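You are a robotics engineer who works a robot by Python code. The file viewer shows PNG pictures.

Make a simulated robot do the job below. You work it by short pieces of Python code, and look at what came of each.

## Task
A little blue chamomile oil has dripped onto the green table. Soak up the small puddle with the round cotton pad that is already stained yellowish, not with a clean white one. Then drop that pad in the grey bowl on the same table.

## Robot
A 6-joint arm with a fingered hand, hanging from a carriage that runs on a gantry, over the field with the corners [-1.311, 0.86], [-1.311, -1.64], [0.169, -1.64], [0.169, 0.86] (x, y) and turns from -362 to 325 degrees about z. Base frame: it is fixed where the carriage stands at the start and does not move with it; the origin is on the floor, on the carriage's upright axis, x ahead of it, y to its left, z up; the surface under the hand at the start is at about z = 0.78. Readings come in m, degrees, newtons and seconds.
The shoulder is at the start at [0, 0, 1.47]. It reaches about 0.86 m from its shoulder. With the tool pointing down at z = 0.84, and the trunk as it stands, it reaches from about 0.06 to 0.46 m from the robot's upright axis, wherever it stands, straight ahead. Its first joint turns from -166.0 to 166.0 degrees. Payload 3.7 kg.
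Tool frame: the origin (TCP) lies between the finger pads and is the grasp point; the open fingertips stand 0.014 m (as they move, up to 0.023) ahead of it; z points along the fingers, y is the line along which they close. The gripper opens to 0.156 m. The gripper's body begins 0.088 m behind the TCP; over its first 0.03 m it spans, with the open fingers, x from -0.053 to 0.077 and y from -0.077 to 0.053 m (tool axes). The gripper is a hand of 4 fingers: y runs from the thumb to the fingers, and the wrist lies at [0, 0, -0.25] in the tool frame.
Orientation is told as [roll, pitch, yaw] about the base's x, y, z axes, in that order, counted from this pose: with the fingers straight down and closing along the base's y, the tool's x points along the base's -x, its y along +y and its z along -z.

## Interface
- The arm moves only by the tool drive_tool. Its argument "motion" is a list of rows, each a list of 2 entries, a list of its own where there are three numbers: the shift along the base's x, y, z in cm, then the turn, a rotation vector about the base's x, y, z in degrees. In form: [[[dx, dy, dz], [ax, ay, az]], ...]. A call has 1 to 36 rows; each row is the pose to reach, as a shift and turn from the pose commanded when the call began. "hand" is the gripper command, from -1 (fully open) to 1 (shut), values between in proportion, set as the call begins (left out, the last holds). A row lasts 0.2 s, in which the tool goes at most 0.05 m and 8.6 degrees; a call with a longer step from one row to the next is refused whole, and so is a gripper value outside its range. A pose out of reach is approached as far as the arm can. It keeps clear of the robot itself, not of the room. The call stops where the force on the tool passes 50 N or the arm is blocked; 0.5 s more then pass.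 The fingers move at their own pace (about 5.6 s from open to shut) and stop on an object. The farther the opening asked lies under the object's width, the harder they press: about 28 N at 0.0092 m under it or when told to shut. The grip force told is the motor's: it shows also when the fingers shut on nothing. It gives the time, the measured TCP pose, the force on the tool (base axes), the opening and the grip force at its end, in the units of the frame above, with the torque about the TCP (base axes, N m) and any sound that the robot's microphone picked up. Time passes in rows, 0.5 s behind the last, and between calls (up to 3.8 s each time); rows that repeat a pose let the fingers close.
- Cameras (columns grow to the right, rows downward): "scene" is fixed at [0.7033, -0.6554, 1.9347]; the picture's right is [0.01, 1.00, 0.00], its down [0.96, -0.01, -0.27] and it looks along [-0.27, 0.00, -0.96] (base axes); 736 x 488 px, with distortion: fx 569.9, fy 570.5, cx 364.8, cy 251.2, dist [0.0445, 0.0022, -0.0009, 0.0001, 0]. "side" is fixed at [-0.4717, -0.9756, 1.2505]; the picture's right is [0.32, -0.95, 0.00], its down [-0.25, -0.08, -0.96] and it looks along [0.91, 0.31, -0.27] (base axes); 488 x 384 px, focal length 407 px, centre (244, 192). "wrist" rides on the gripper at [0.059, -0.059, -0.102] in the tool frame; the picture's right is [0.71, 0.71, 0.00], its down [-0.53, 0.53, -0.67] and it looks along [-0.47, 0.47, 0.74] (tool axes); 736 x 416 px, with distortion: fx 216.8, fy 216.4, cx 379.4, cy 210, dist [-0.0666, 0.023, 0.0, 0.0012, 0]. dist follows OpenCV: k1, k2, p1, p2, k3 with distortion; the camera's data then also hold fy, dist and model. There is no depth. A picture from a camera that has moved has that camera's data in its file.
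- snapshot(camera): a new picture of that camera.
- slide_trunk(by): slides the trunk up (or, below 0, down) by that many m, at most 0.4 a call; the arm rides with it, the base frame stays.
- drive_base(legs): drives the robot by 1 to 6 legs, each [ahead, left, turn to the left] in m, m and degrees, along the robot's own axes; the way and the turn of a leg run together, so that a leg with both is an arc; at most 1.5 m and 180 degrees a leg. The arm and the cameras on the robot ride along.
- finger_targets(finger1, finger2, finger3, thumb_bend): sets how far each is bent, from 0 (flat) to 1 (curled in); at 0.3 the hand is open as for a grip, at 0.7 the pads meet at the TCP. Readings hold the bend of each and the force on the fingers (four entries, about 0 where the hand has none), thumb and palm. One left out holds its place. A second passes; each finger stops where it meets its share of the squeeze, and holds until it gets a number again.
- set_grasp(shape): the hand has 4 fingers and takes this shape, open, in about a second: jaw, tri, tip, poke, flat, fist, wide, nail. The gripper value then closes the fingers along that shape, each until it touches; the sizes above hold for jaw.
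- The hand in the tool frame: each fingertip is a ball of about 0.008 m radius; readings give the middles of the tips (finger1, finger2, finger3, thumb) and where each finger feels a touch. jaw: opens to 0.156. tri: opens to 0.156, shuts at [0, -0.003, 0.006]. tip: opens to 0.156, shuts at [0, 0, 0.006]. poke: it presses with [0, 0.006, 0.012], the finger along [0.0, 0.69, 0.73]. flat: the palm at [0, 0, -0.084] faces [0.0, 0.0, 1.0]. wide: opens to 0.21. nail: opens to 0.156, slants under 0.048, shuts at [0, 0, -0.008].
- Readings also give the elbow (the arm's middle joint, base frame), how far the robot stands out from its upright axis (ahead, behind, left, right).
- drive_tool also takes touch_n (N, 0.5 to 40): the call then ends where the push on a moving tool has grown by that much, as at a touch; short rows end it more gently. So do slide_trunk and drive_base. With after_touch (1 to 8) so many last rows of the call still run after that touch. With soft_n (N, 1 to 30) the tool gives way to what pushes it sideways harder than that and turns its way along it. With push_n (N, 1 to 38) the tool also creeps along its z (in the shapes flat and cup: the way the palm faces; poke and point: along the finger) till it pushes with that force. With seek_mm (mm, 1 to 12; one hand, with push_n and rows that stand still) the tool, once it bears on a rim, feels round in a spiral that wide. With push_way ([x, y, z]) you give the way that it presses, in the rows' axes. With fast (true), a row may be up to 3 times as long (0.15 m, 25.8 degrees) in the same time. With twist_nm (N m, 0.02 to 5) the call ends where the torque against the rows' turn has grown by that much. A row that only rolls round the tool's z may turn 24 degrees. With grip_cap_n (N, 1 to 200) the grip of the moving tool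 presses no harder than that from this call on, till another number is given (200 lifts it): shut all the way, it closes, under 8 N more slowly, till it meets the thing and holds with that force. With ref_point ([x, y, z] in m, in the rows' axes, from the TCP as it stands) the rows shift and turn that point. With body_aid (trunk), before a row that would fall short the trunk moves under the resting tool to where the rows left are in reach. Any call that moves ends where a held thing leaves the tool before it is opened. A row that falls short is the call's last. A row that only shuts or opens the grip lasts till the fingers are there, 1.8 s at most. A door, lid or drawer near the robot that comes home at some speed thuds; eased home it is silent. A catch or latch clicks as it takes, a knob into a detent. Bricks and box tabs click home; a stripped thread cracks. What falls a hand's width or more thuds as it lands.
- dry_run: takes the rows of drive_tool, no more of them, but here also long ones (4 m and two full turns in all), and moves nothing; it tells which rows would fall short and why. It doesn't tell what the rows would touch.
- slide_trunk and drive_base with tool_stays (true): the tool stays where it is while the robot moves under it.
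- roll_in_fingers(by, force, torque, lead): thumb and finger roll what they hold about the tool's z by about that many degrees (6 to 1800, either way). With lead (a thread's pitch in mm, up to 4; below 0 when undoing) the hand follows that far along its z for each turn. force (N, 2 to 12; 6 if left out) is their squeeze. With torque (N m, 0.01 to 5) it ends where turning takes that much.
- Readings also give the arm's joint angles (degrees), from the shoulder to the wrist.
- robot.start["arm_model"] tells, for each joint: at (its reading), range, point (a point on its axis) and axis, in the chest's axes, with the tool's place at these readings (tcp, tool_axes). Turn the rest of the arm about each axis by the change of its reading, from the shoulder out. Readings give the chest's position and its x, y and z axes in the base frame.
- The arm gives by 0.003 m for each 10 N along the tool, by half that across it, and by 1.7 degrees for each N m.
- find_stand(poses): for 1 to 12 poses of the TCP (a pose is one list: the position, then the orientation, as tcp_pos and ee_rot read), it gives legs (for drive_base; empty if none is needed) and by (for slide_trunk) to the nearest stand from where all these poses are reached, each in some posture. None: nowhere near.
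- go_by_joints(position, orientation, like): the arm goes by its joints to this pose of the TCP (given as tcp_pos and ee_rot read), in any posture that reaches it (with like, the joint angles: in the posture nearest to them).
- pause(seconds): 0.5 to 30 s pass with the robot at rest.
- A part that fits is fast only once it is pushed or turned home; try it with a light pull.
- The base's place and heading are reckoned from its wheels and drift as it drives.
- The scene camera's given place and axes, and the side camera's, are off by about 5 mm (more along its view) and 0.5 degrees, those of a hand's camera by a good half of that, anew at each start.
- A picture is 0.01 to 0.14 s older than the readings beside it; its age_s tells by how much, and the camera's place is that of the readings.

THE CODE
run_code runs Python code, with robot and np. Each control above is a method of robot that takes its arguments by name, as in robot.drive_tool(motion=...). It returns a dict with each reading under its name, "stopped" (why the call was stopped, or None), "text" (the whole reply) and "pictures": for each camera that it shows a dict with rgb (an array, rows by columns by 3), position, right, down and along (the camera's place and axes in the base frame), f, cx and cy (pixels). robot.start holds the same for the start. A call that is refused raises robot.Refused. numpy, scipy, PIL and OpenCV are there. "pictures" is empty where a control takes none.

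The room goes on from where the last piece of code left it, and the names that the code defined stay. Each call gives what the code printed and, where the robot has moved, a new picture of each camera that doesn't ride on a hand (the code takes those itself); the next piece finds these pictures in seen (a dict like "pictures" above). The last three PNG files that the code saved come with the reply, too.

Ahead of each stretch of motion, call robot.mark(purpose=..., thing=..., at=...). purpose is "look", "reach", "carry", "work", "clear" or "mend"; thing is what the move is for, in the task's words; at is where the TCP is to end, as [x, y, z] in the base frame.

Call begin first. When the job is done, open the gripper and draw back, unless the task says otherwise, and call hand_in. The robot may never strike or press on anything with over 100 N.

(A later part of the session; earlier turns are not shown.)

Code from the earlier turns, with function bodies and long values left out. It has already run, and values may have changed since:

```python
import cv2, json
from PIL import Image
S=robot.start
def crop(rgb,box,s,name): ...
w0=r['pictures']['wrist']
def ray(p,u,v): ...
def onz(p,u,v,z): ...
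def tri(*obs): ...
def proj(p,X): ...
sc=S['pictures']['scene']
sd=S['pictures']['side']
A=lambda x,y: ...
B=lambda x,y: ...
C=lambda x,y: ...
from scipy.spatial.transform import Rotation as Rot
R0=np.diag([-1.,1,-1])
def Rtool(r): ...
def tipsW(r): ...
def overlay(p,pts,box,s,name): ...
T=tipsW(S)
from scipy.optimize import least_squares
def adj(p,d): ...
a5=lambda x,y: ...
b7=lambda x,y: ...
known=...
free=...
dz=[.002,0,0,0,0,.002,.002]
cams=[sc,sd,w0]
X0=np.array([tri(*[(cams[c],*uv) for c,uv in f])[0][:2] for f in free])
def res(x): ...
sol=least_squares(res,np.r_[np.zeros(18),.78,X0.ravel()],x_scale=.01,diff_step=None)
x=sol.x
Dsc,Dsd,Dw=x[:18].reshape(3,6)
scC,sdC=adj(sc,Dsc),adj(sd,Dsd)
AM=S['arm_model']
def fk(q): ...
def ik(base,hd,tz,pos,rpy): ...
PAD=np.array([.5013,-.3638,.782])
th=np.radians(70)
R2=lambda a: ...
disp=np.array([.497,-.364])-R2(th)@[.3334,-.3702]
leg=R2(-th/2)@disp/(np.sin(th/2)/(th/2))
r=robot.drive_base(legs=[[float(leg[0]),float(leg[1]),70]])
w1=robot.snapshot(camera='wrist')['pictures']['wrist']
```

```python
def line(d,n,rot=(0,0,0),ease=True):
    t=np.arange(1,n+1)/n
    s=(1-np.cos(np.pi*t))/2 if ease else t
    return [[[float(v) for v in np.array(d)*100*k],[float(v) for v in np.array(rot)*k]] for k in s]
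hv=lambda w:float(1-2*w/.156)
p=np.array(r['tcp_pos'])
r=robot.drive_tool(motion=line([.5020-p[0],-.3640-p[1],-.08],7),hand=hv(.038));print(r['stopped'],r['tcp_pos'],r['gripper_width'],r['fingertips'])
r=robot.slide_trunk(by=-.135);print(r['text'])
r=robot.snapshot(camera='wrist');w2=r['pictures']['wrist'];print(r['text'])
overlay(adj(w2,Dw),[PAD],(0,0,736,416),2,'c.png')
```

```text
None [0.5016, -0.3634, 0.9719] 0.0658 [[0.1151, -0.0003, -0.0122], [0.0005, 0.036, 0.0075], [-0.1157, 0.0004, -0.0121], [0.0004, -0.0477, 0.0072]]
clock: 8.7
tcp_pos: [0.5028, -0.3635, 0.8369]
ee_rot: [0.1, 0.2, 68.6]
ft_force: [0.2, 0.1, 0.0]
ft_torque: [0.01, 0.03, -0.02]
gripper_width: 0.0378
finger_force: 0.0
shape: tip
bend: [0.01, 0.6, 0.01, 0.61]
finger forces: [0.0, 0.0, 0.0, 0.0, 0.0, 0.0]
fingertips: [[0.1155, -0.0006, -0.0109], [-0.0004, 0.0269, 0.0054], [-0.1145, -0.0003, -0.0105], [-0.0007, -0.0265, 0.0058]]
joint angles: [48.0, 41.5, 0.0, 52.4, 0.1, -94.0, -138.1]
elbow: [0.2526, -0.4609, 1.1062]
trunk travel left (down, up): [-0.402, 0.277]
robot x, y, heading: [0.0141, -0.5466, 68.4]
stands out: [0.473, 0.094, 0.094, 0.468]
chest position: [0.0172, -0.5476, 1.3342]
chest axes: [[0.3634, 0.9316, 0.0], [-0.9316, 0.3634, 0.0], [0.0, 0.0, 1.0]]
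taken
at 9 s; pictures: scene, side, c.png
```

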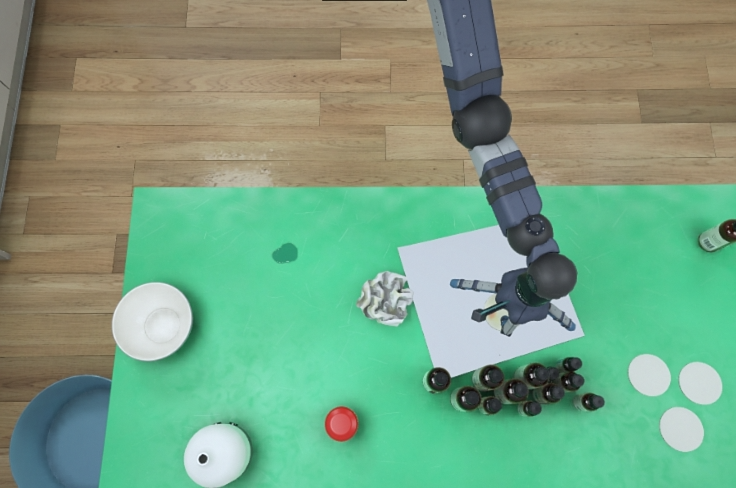

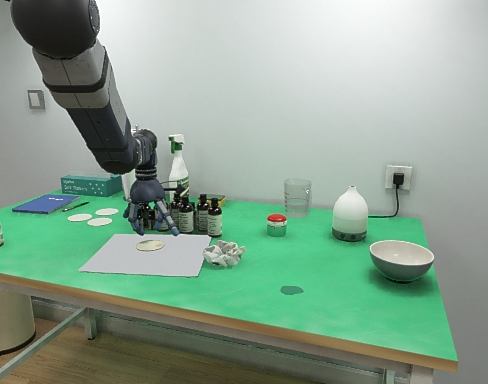

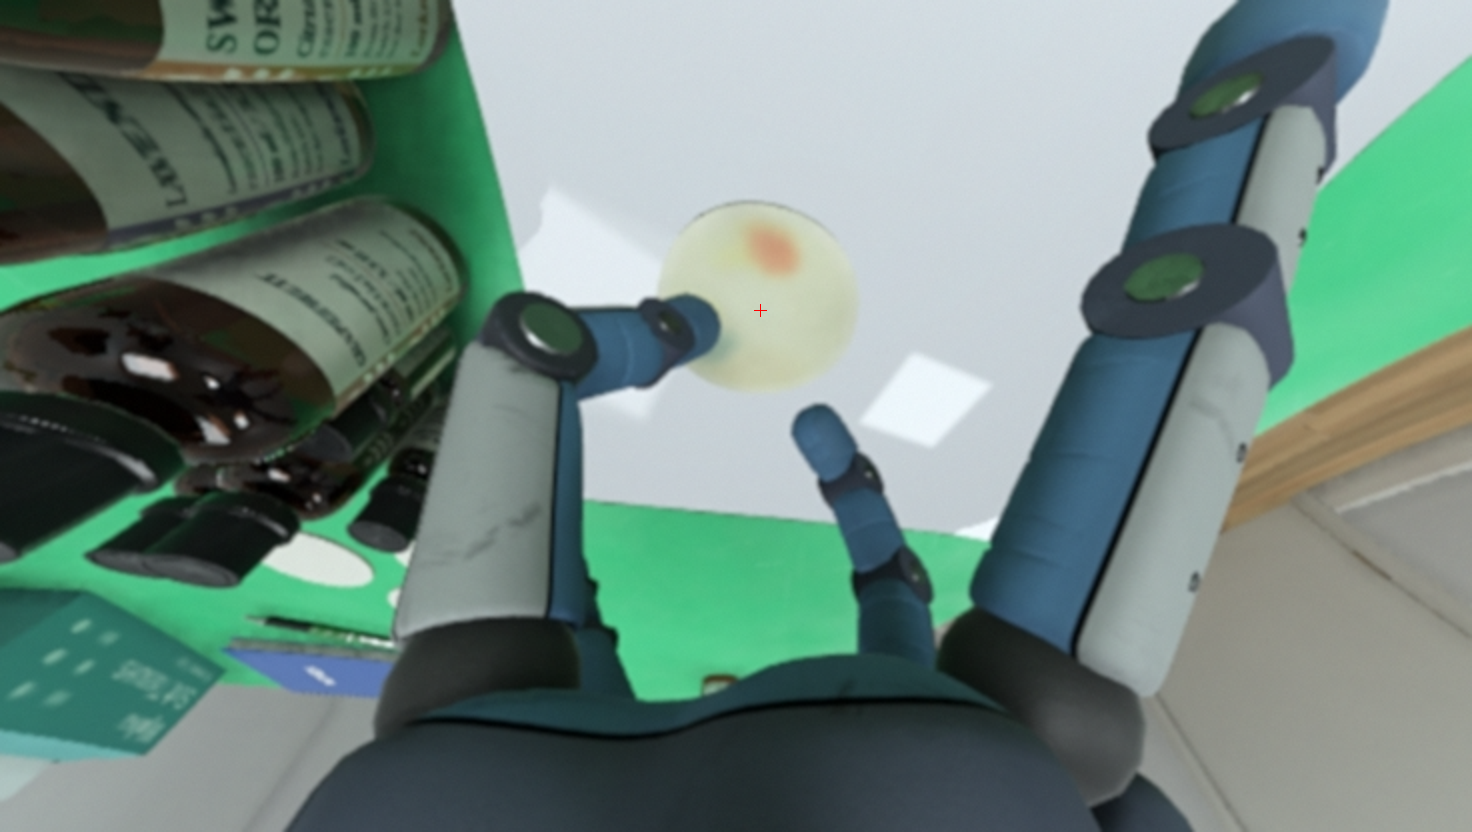

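```python
def padfit(p,z,box):
    im=cv2.GaussianBlur(p['rgb'].astype(float),(0,0),.8)
    m=((im[...,0]-im[...,2])>2)&(im[...,1]>140)
    mm=np.zeros_like(m);mm[box[1]:box[3],box[0]:box[2]]=m[box[1]:box[3],box[0]:box[2]]
    c=max(cv2.findContours(mm.astype(np.uint8),cv2.RETR_EXTERNAL,cv2.CHAIN_APPROX_NONE)[0],key=len)[:,0]
    P=np.array([onz(adj(p,Dw),u,v,z)[:2] for u,v in c])
    s=least_squares(lambda x:np.linalg.norm(P-x[:2],axis=1)-x[2],[*P.mean(0),.04],loss='cauchy',f_scale=.0007)
    return s.x
for z in (.778,.782,.786): print(z,padfit(w0,z,(290,130,350,190)),padfit(w1,z,(330,50,400,125)),padfit(w2,z,(320,90,440,205)))
crop(w2['rgb'],(300,80,460,240),6,'a.png')
crop(seen['side']['rgb'],(90,160,230,280),7,'b.png')
print(robot.dry_run(motion=[[[0,0,-4.8],[0,0,0]]])['text'])
```

```text
0.778 [ 0.5064 -0.3616  0.0397] [ 0.5022 -0.3601  0.0396] [ 0.5015 -0.3602  0.0412]
0.782 [ 0.5039 -0.3623  0.0393] [ 0.5023 -0.361   0.0392] [ 0.5023 -0.3622  0.0402]
0.786 [ 0.5014 -0.363   0.0388] [ 0.5025 -0.362   0.0387] [ 0.5032 -0.3642  0.0392]
every row is in reach
fingertips at the last pose, as now bent (base frame): [[0.46, -0.471, 0.8], [0.477, -0.354, 0.783], [0.544, -0.256, 0.8], [0.527, -0.373, 0.783]]
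at 9 s; pictures: scene, side, a.png, b.png
```

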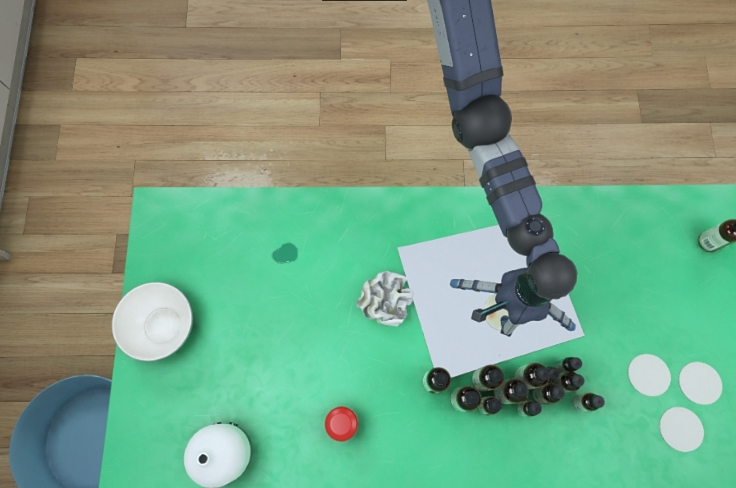

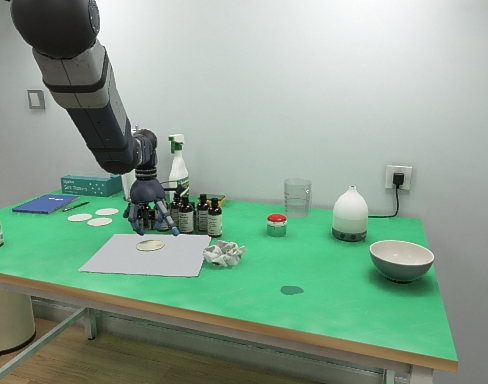

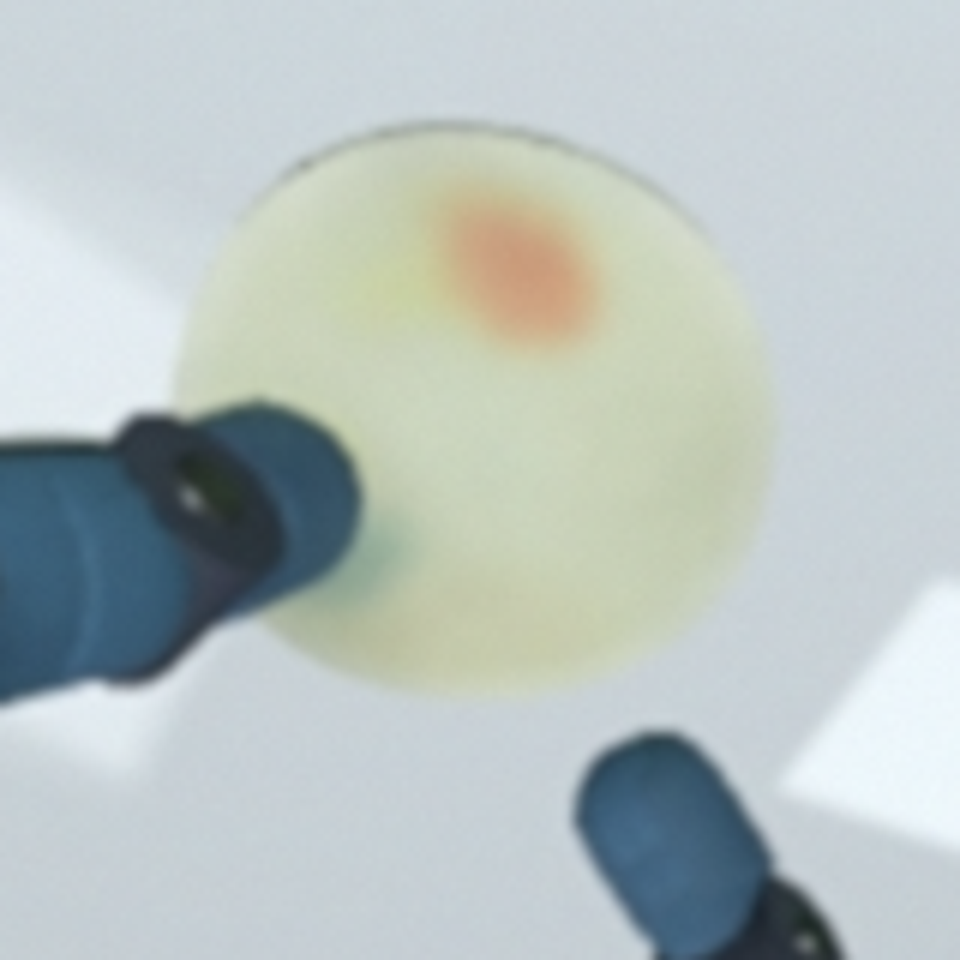

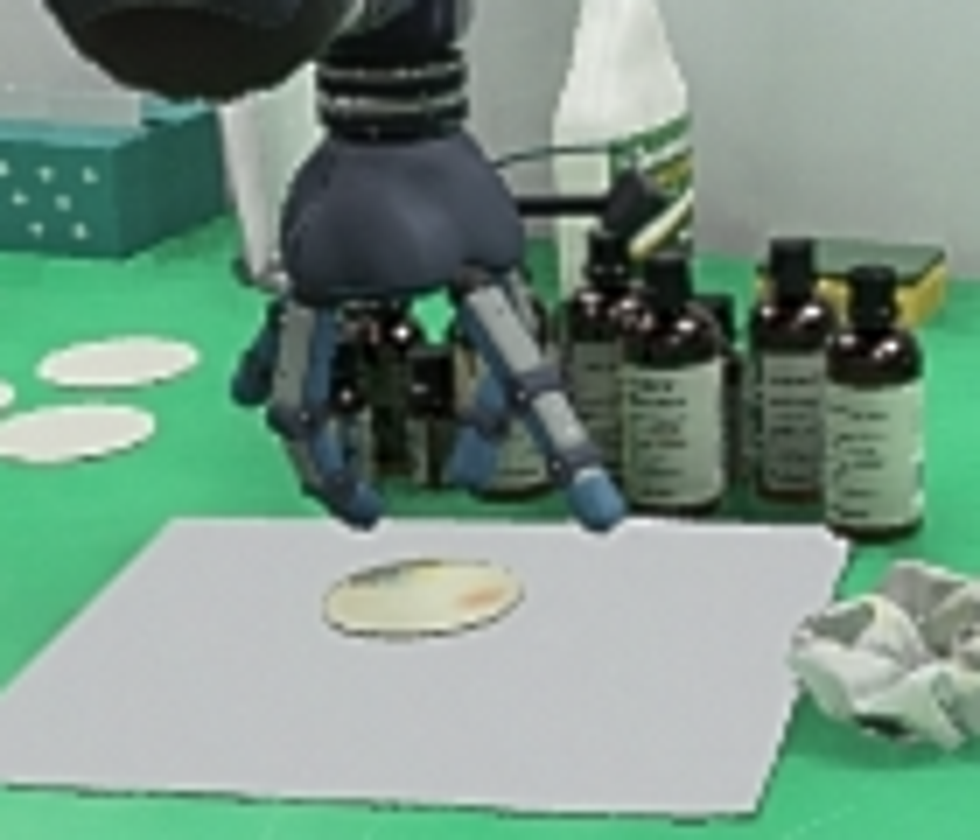

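```python
def brief(r):
    for k in ('stopped','clock','tcp_pos','ee_rot','ft_force','gripper_width','finger_force','finger forces','fingertips'): print(k,r.get(k),end=' | ')
    print();print(r['text'].split('chest axes')[-1].split('\n',1)[-1])
r=robot.drive_tool(motion=line([0,.001,-.048],12,ease=False),touch_n=1.5);print(r['text'])
r=robot.snapshot(camera='wrist');w3=r['pictures']['wrist'];brief(r)
crop(w3['rgb'],(270,90,490,270),5,'a.png')
```

```text
clock: 11.6
tcp_pos: [0.5021, -0.3625, 0.7971]
ee_rot: [0.1, 0.2, 68.6]
ft_force: [-0.2, 0.2, 0.4]
ft_torque: [-0.01, 0.0, -0.01]
gripper_width: 0.0385
finger_force: 0.1
shape: tip
bend: [0.01, 0.6, 0.01, 0.61]
finger forces: [0.0, 0.1, 0.1, 0.0, 0.0, 0.0]
fingertips: [[0.1155, -0.0006, -0.0109], [-0.0004, 0.0269, 0.0054], [-0.1145, -0.0003, -0.0105], [-0.0007, -0.0265, 0.0058]]
joint angles: [47.9, 43.7, 0.0, 39.6, 0.0, -83.3, -137.9]
elbow: [0.2588, -0.4532, 1.1109]
joints allow a turn about the tool's z of: [310.0, -30.0]
trunk travel left (down, up): [-0.402, 0.277]
robot x, y, heading: [0.014, -0.5466, 68.4]
stands out: [0.474, 0.094, 0.094, 0.468]
chest position: [0.0172, -0.5475, 1.3341]
chest axes: [[0.3634, 0.9316, 0.0], [-0.9316, 0.3634, -0.0001], [-0.0001, 0.0, 1.0]]
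stopped in row 12: the force on the tool changed by as much as was asked; the commanded pose now lies on the row's line, as far along as the tool got
stopped None | clock None | tcp_pos None | ee_rot None | ft_force None | gripper_width None | finger_force None | finger forces None | fingertips None | 
taken
at 12 s; pictures: scene, side, a.png
```

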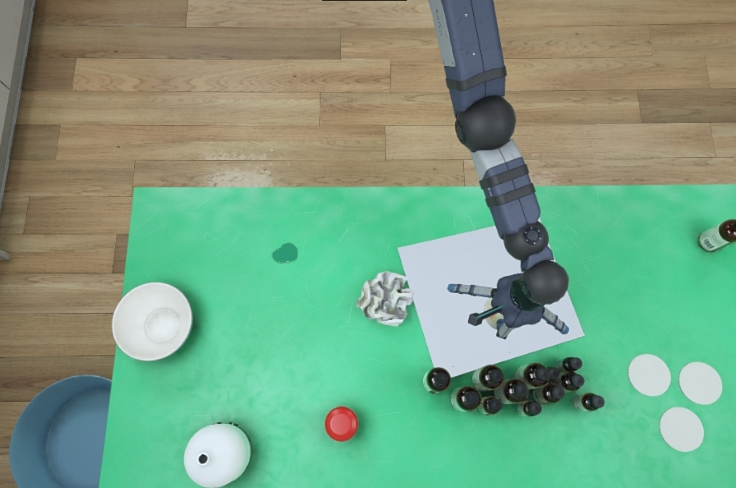

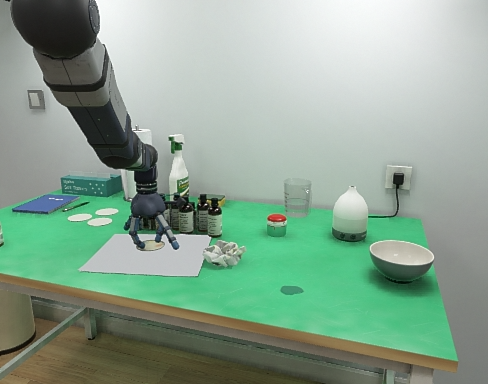

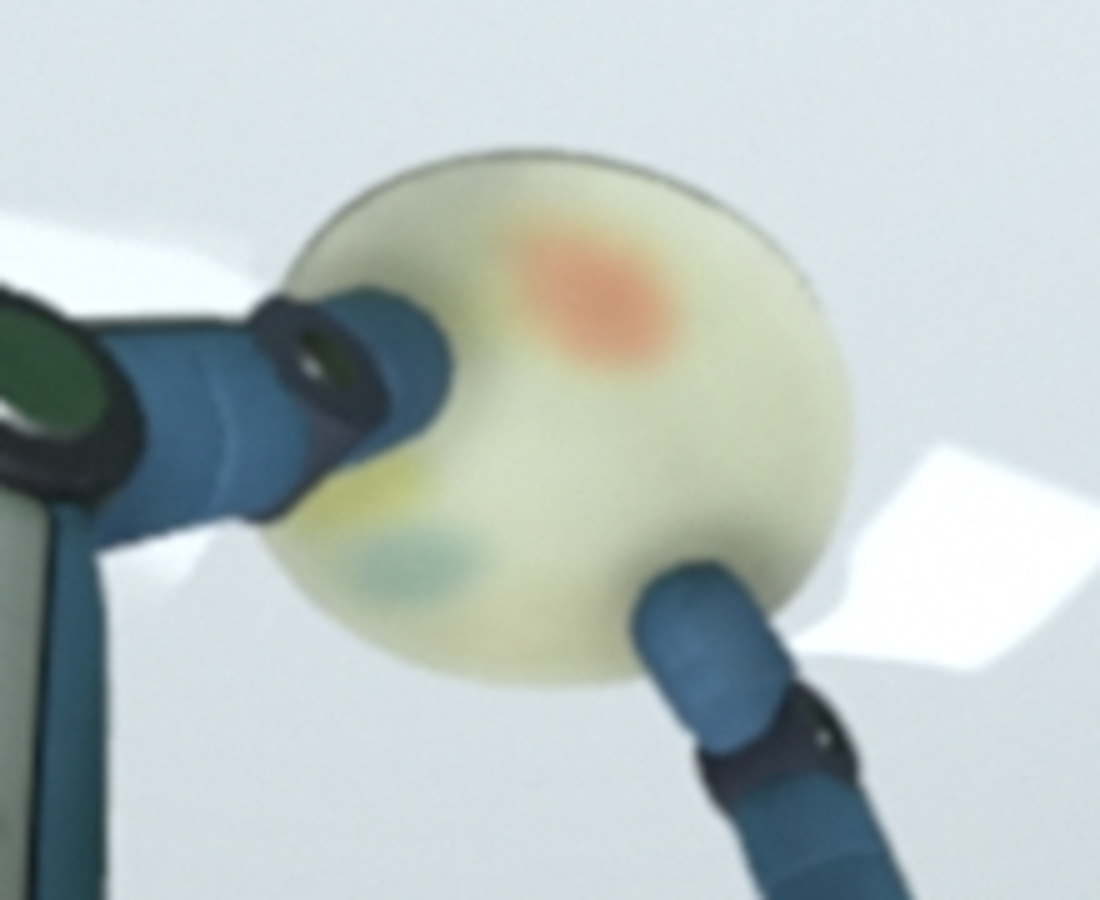

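```python
still=lambda n:[[[0,0,0],[0,0,0]]]*n
def wrist(name='a.png',box=(270,90,490,270),s=5):
    p=robot.snapshot(camera='wrist')['pictures']['wrist'];crop(p['rgb'],box,s,name);return p
r=robot.drive_tool(motion=still(2),push_n=4);brief(r)
r=robot.drive_tool(motion=still(3),push_n=4,hand=1,grip_cap_n=10);brief(r)
w4=wrist()
crop(robot.snapshot(camera='side')['pictures']['side']['rgb'],(70,170,230,290),7,'b.png')
```

```text
stopped None | clock 12.3 | tcp_pos [0.5022, -0.3623, 0.7968] | ee_rot [0.1, 0.2, 68.6] | ft_force [-1.4, -0.2, 4.1] | gripper_width 0.038 | finger_force 0.1 | finger forces [0.0, 0.0, 0.0, 0.0, 0.0, 0.0] | fingertips [[0.1155, -0.0006, -0.0109], [-0.0004, 0.0269, 0.0054], [-0.1145, -0.0003, -0.0105], [-0.0007, -0.0265, 0.0058]] | 
: [[0.3634, 0.9316, 0.0], [-0.9316, 0.3634, -0.0001], [-0.0001, 0.0, 1.0]]
stopped None | clock 15.1 | tcp_pos [0.5019, -0.3629, 0.7989] | ee_rot [0.1, 0.2, 68.6] | ft_force [0.6, -0.5, 4.2] | gripper_width 0.0 | finger_force 10.3 | finger forces [0.0, 0.0, 0.0, 0.0, 0.0, 0.1] | fingertips [[0.0977, 0.0, 0.0009], [0.0009, 0.007, 0.007], [-0.098, 0.0, 0.0008], [-0.0004, -0.0095, 0.0069]] | 
: [[0.3634, 0.9316, 0.0001], [-0.9316, 0.3634, -0.0001], [-0.0002, 0.0, 1.0]]
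at 16 s; pictures: scene, side, a.png, b.png
```

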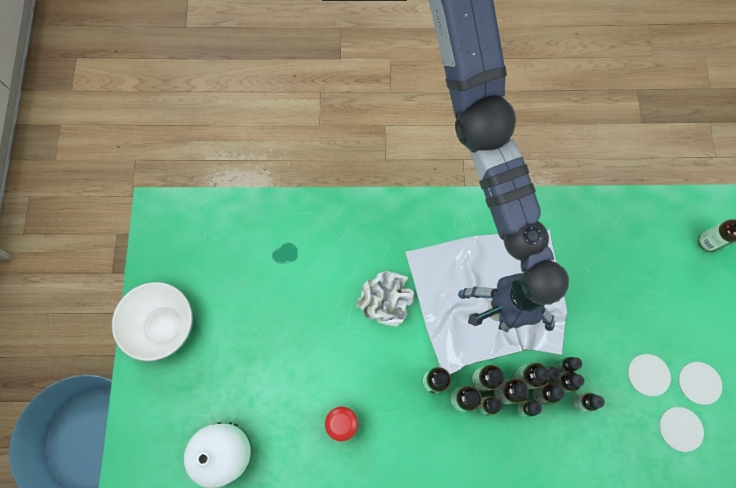

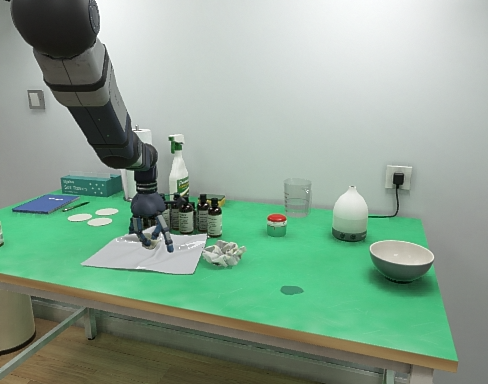

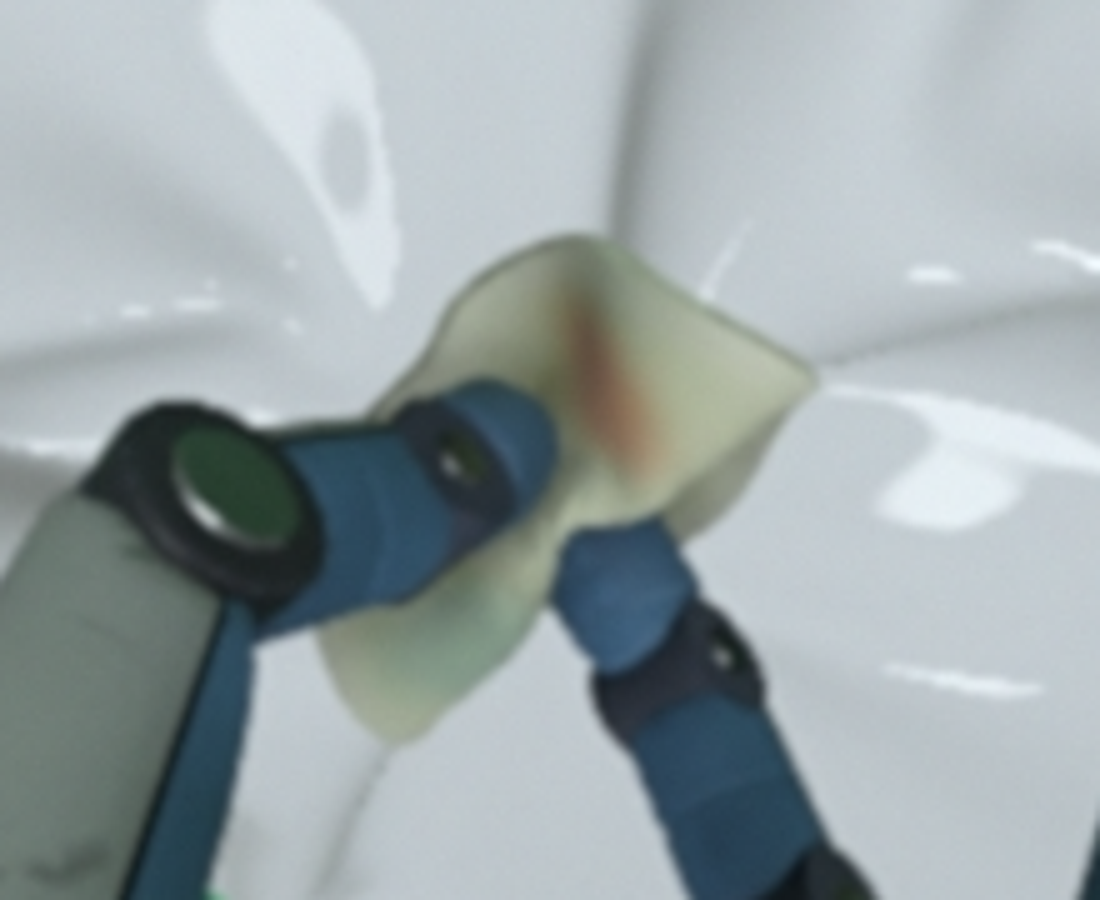

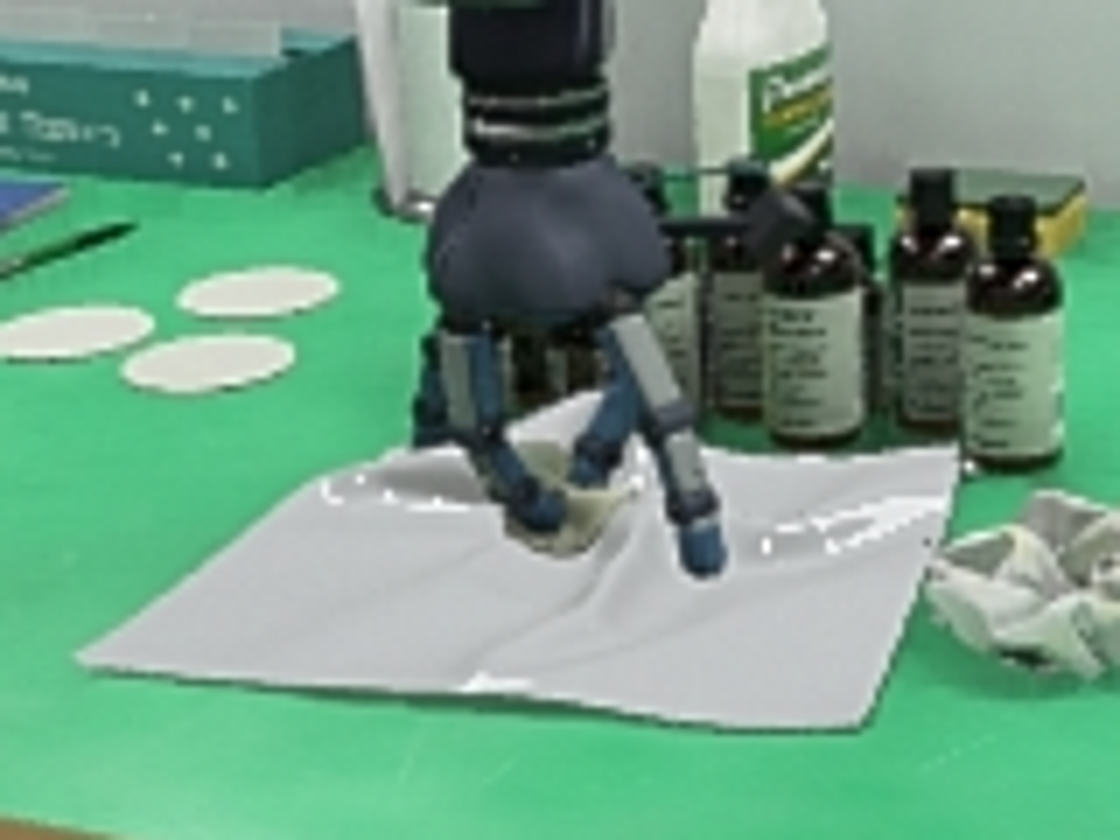

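```python
crop(seen['scene']['rgb'],(340,190,620,430),4,'b.png')
w5=wrist('c.png',(0,0,736,416),2)
overlay(adj(w5,Dw),list(tipsW(r)),(320,125,450,255),8,'a.png')
print(r['text'])
```

```text
clock: 15.1
tcp_pos: [0.5019, -0.3629, 0.7989]
ee_rot: [0.1, 0.2, 68.6]
ft_force: [0.6, -0.5, 4.2]
mean force: [0.25, -0.47, 3.53]
ft_torque: [0.02, 0.01, -0.03]
gripper_width: 0.0
finger_force: 10.3
shape: tip
bend: [0.2, 0.7, 0.2, 0.7]
finger forces: [0.0, 0.0, 0.0, 0.0, 0.0, 0.1]
fingertips: [[0.0977, 0.0, 0.0009], [0.0009, 0.007, 0.007], [-0.098, 0.0, 0.0008], [-0.0004, -0.0095, 0.0069]]
joint angles: [47.9, 43.7, 0.0, 39.7, 0.0, -83.4, -137.9]
elbow: [0.2576, -0.4529, 1.1162]
joints allow a turn about the tool's z of: [310.0, -30.0]
trunk travel left (down, up): [-0.402, 0.277]
robot x, y, heading: [0.014, -0.5466, 68.4]
stands out: [0.457, 0.094, 0.094, 0.469]
chest position: [0.0173, -0.5475, 1.3341]
chest axes: [[0.3634, 0.9316, 0.0001], [-0.9316, 0.3634, -0.0001], [-0.0002, 0.0, 1.0]]
at 16 s; pictures: b.png, c.png, a.png
```

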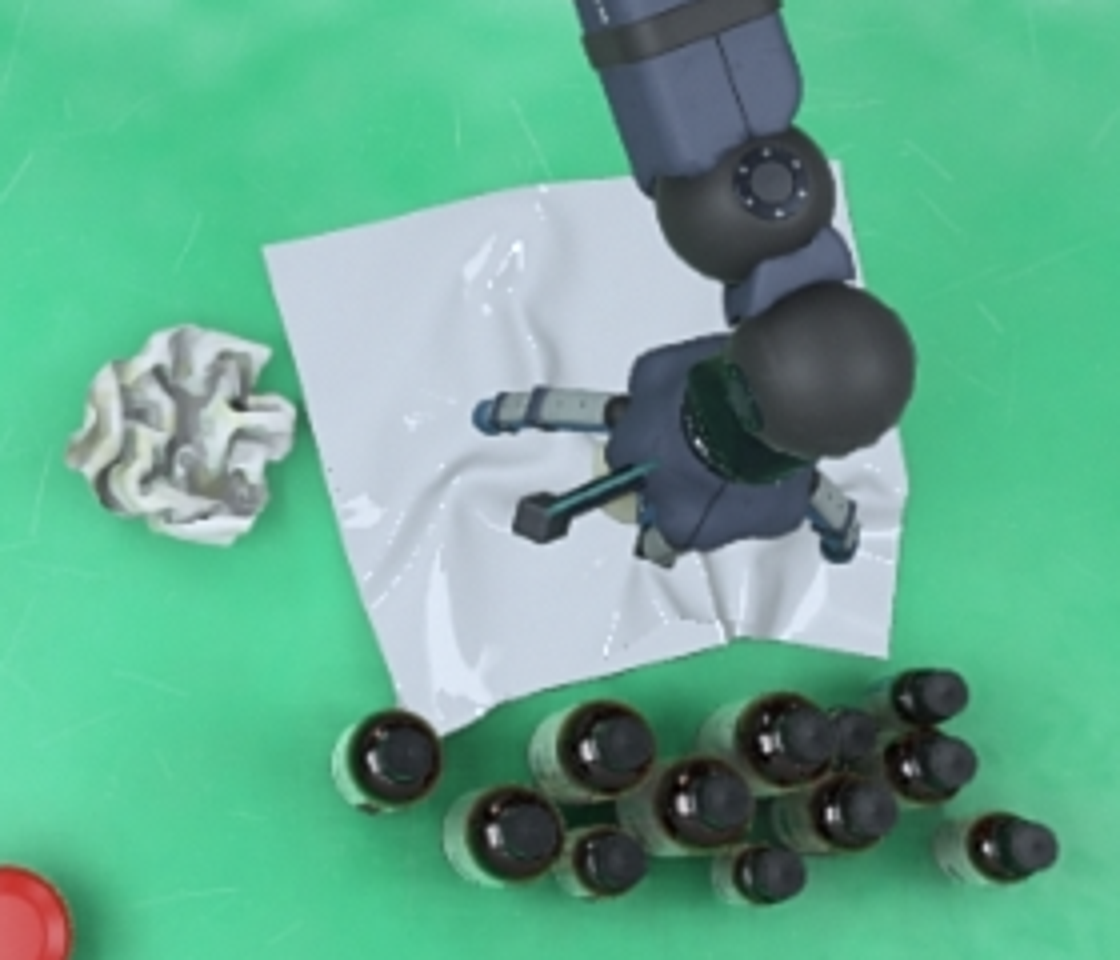

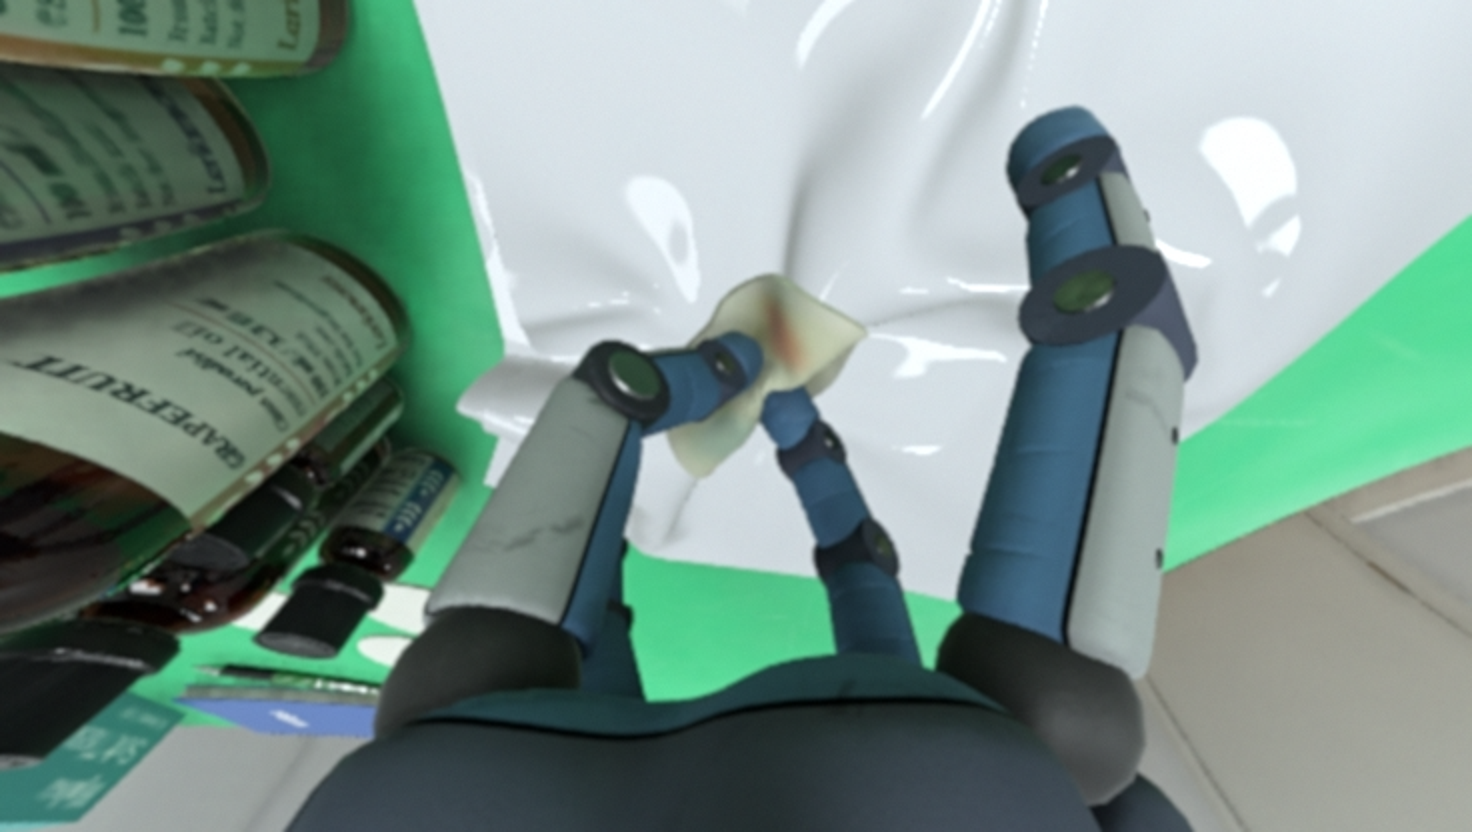

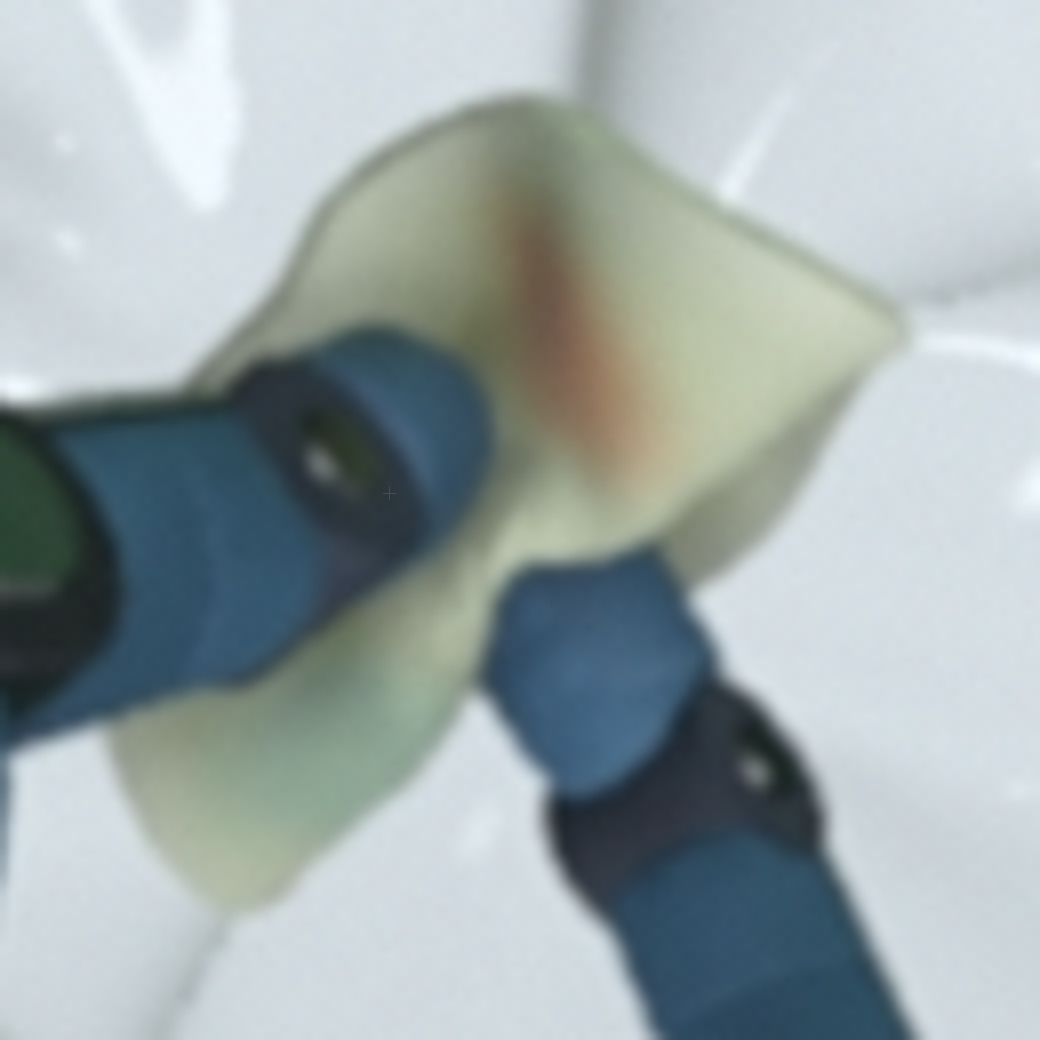

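```python
robot.mark(purpose='carry',thing='stained cotton pad',at=[.376,-.812,.80])
r=robot.drive_tool(motion=line([0,0,.026],5,ease=False));brief(r)
w6=wrist('c.png',(0,0,736,416),2)
def side(name='b.png',box=(70,170,230,290),s=7):
    p=robot.snapshot(camera='side')['pictures']['side'];crop(p['rgb'],box,s,name);return p
def scene(name='a.png',box=(340,190,620,430),s=4):
    p=robot.snapshot(camera='scene')['pictures']['scene'];crop(p['rgb'],box,s,name);return p
side();scene()
```

```text
stopped None | clock 17.3 | tcp_pos [0.5028, -0.3631, 0.8228] | ee_rot [0.1, 0.2, 68.6] | ft_force [0.4, 1.1, 0.2] | gripper_width 0.0 | finger_force 10.0 | finger forces [0.1, 0.1, 0.0, 0.0, 0.0, 0.0] | fingertips [[0.0903, -0.0001, 0.0053], [0.0009, 0.007, 0.007], [-0.0899, 0.0003, 0.0046], [-0.0004, -0.0095, 0.0069]] | 
: [[0.3634, 0.9316, 0.0], [-0.9316, 0.3634, -0.0001], [-0.0001, 0.0001, 1.0]]
at 17 s; pictures: scene, side, c.png, b.png, a.png
```

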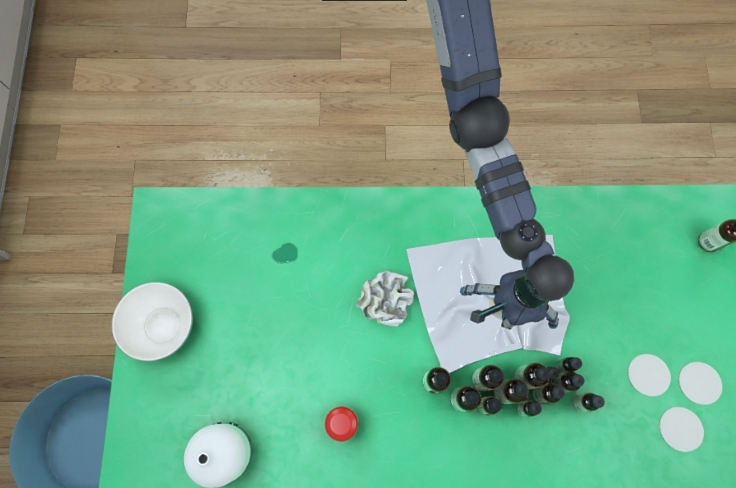

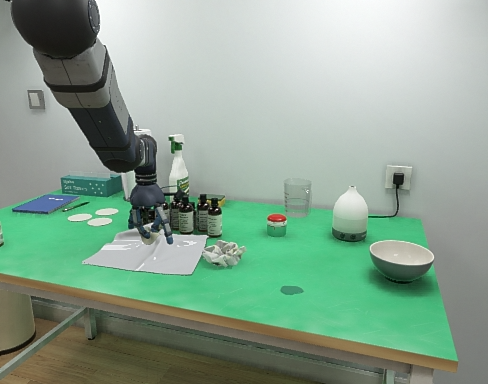

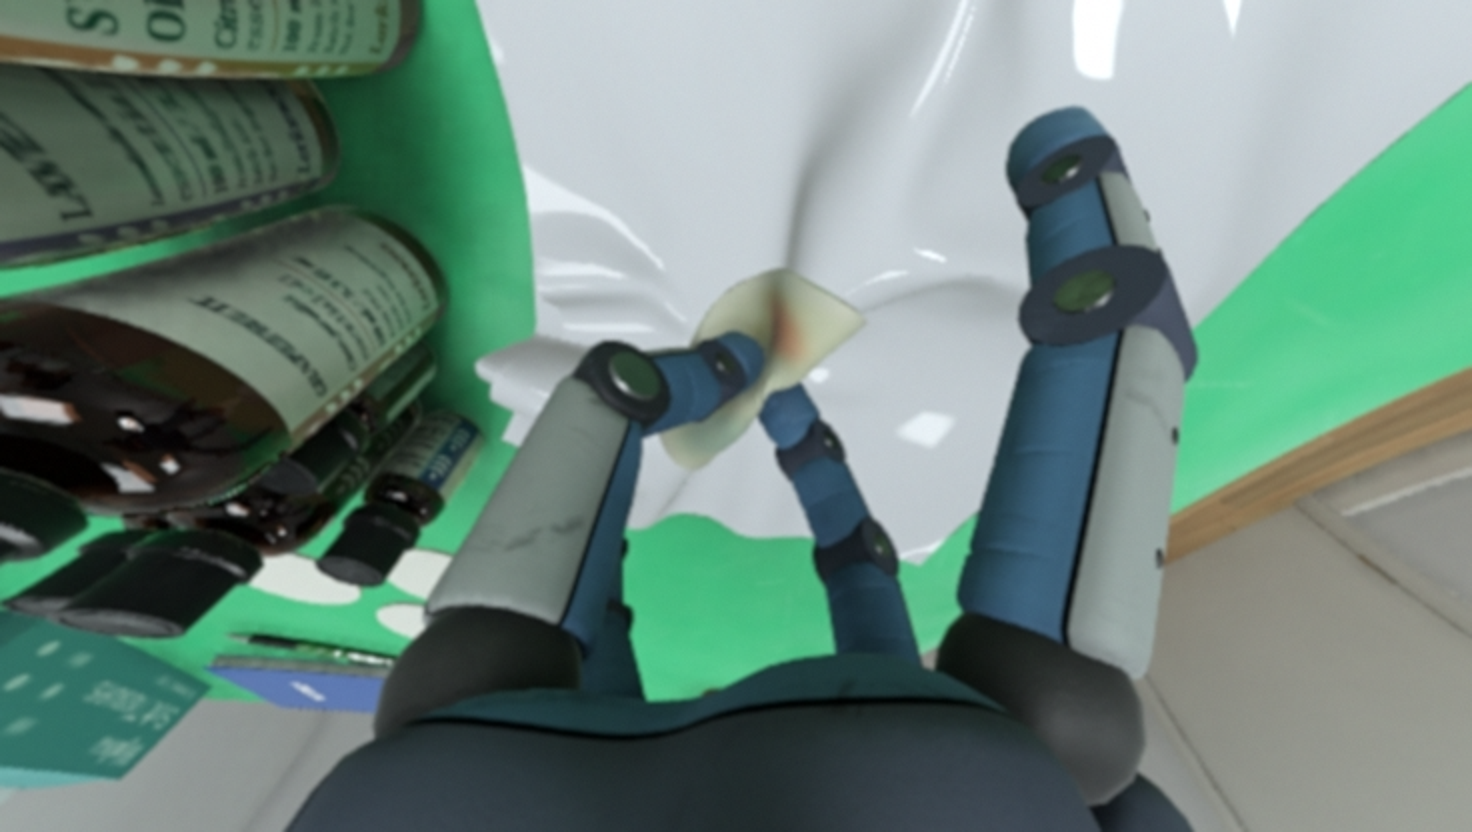

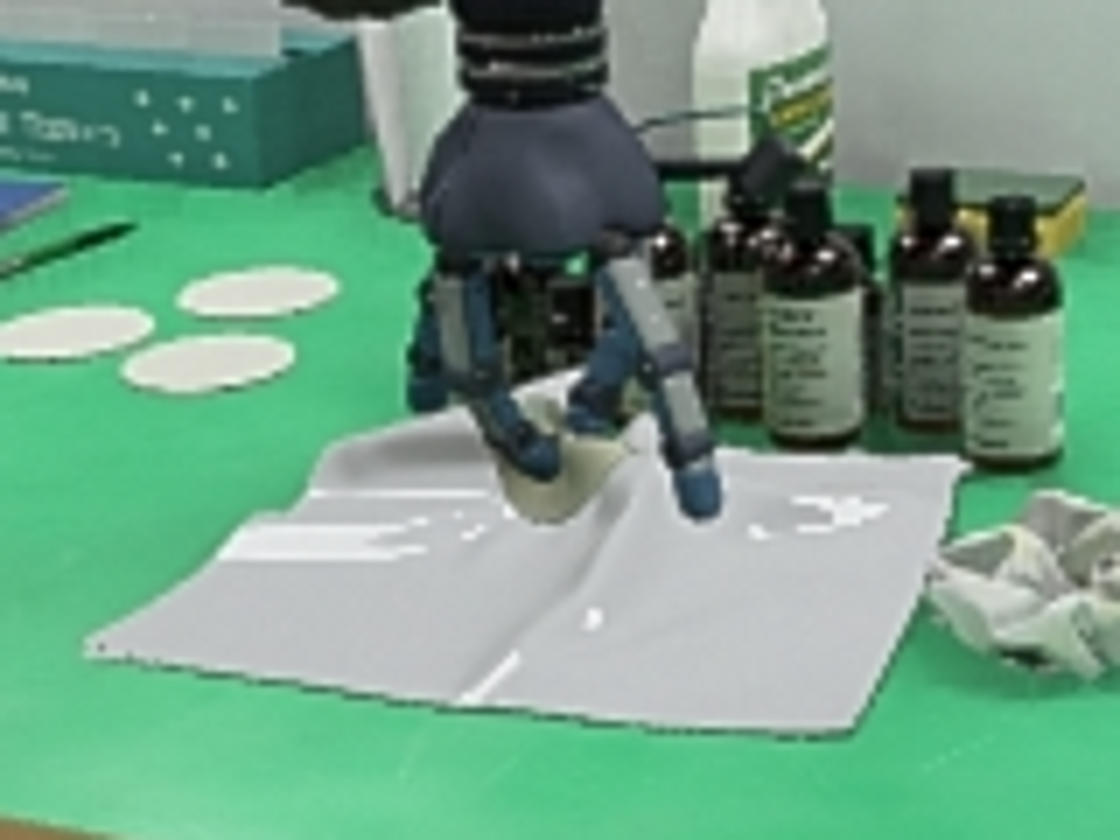

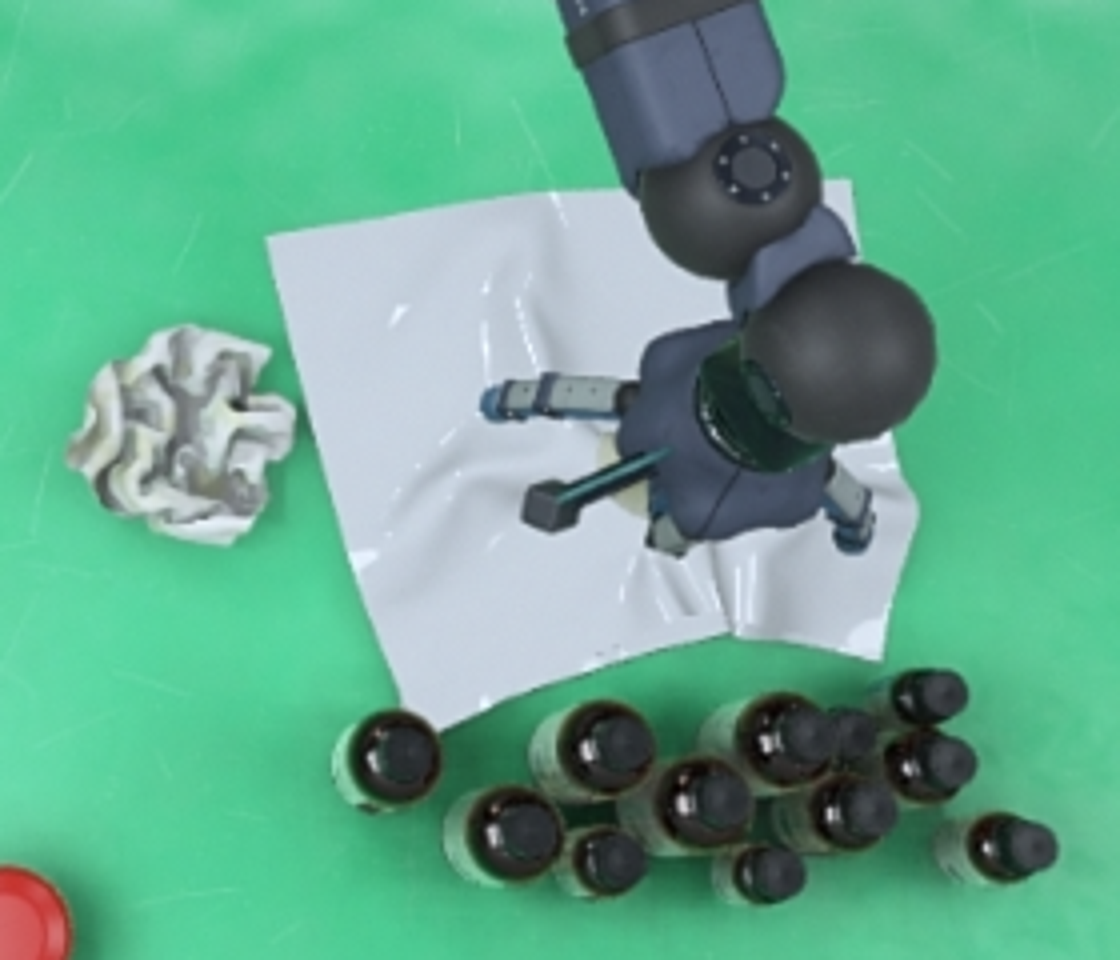

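```python
robot.mark(purpose='mend',thing='sheet caught under the stained cotton pad',at=[.503,-.363,.823])
r=robot.drive_tool(motion=still(2),hand=hv(.005));brief(r)
w7=wrist('c.png',(0,0,736,416),2)
side();scene()
```

```text
stopped None | clock 18.7 | tcp_pos [0.5029, -0.3628, 0.8225] | ee_rot [0.1, 0.2, 68.6] | ft_force [0.5, -0.5, -1.2] | gripper_width 0.008 | finger_force 8.8 | finger forces [0.0, 0.1, 0.0, 0.0, 0.0, 0.0] | fingertips [[0.1143, -0.0005, -0.0109], [-0.0006, 0.0086, 0.005], [-0.1141, 0.0, -0.0111], [0.0004, -0.0093, 0.0047]] | 
: [[0.3634, 0.9316, 0.0], [-0.9316, 0.3634, 0.0], [0.0, 0.0, 1.0]]
at 19 s; pictures: scene, side, c.png, b.png, a.png
```

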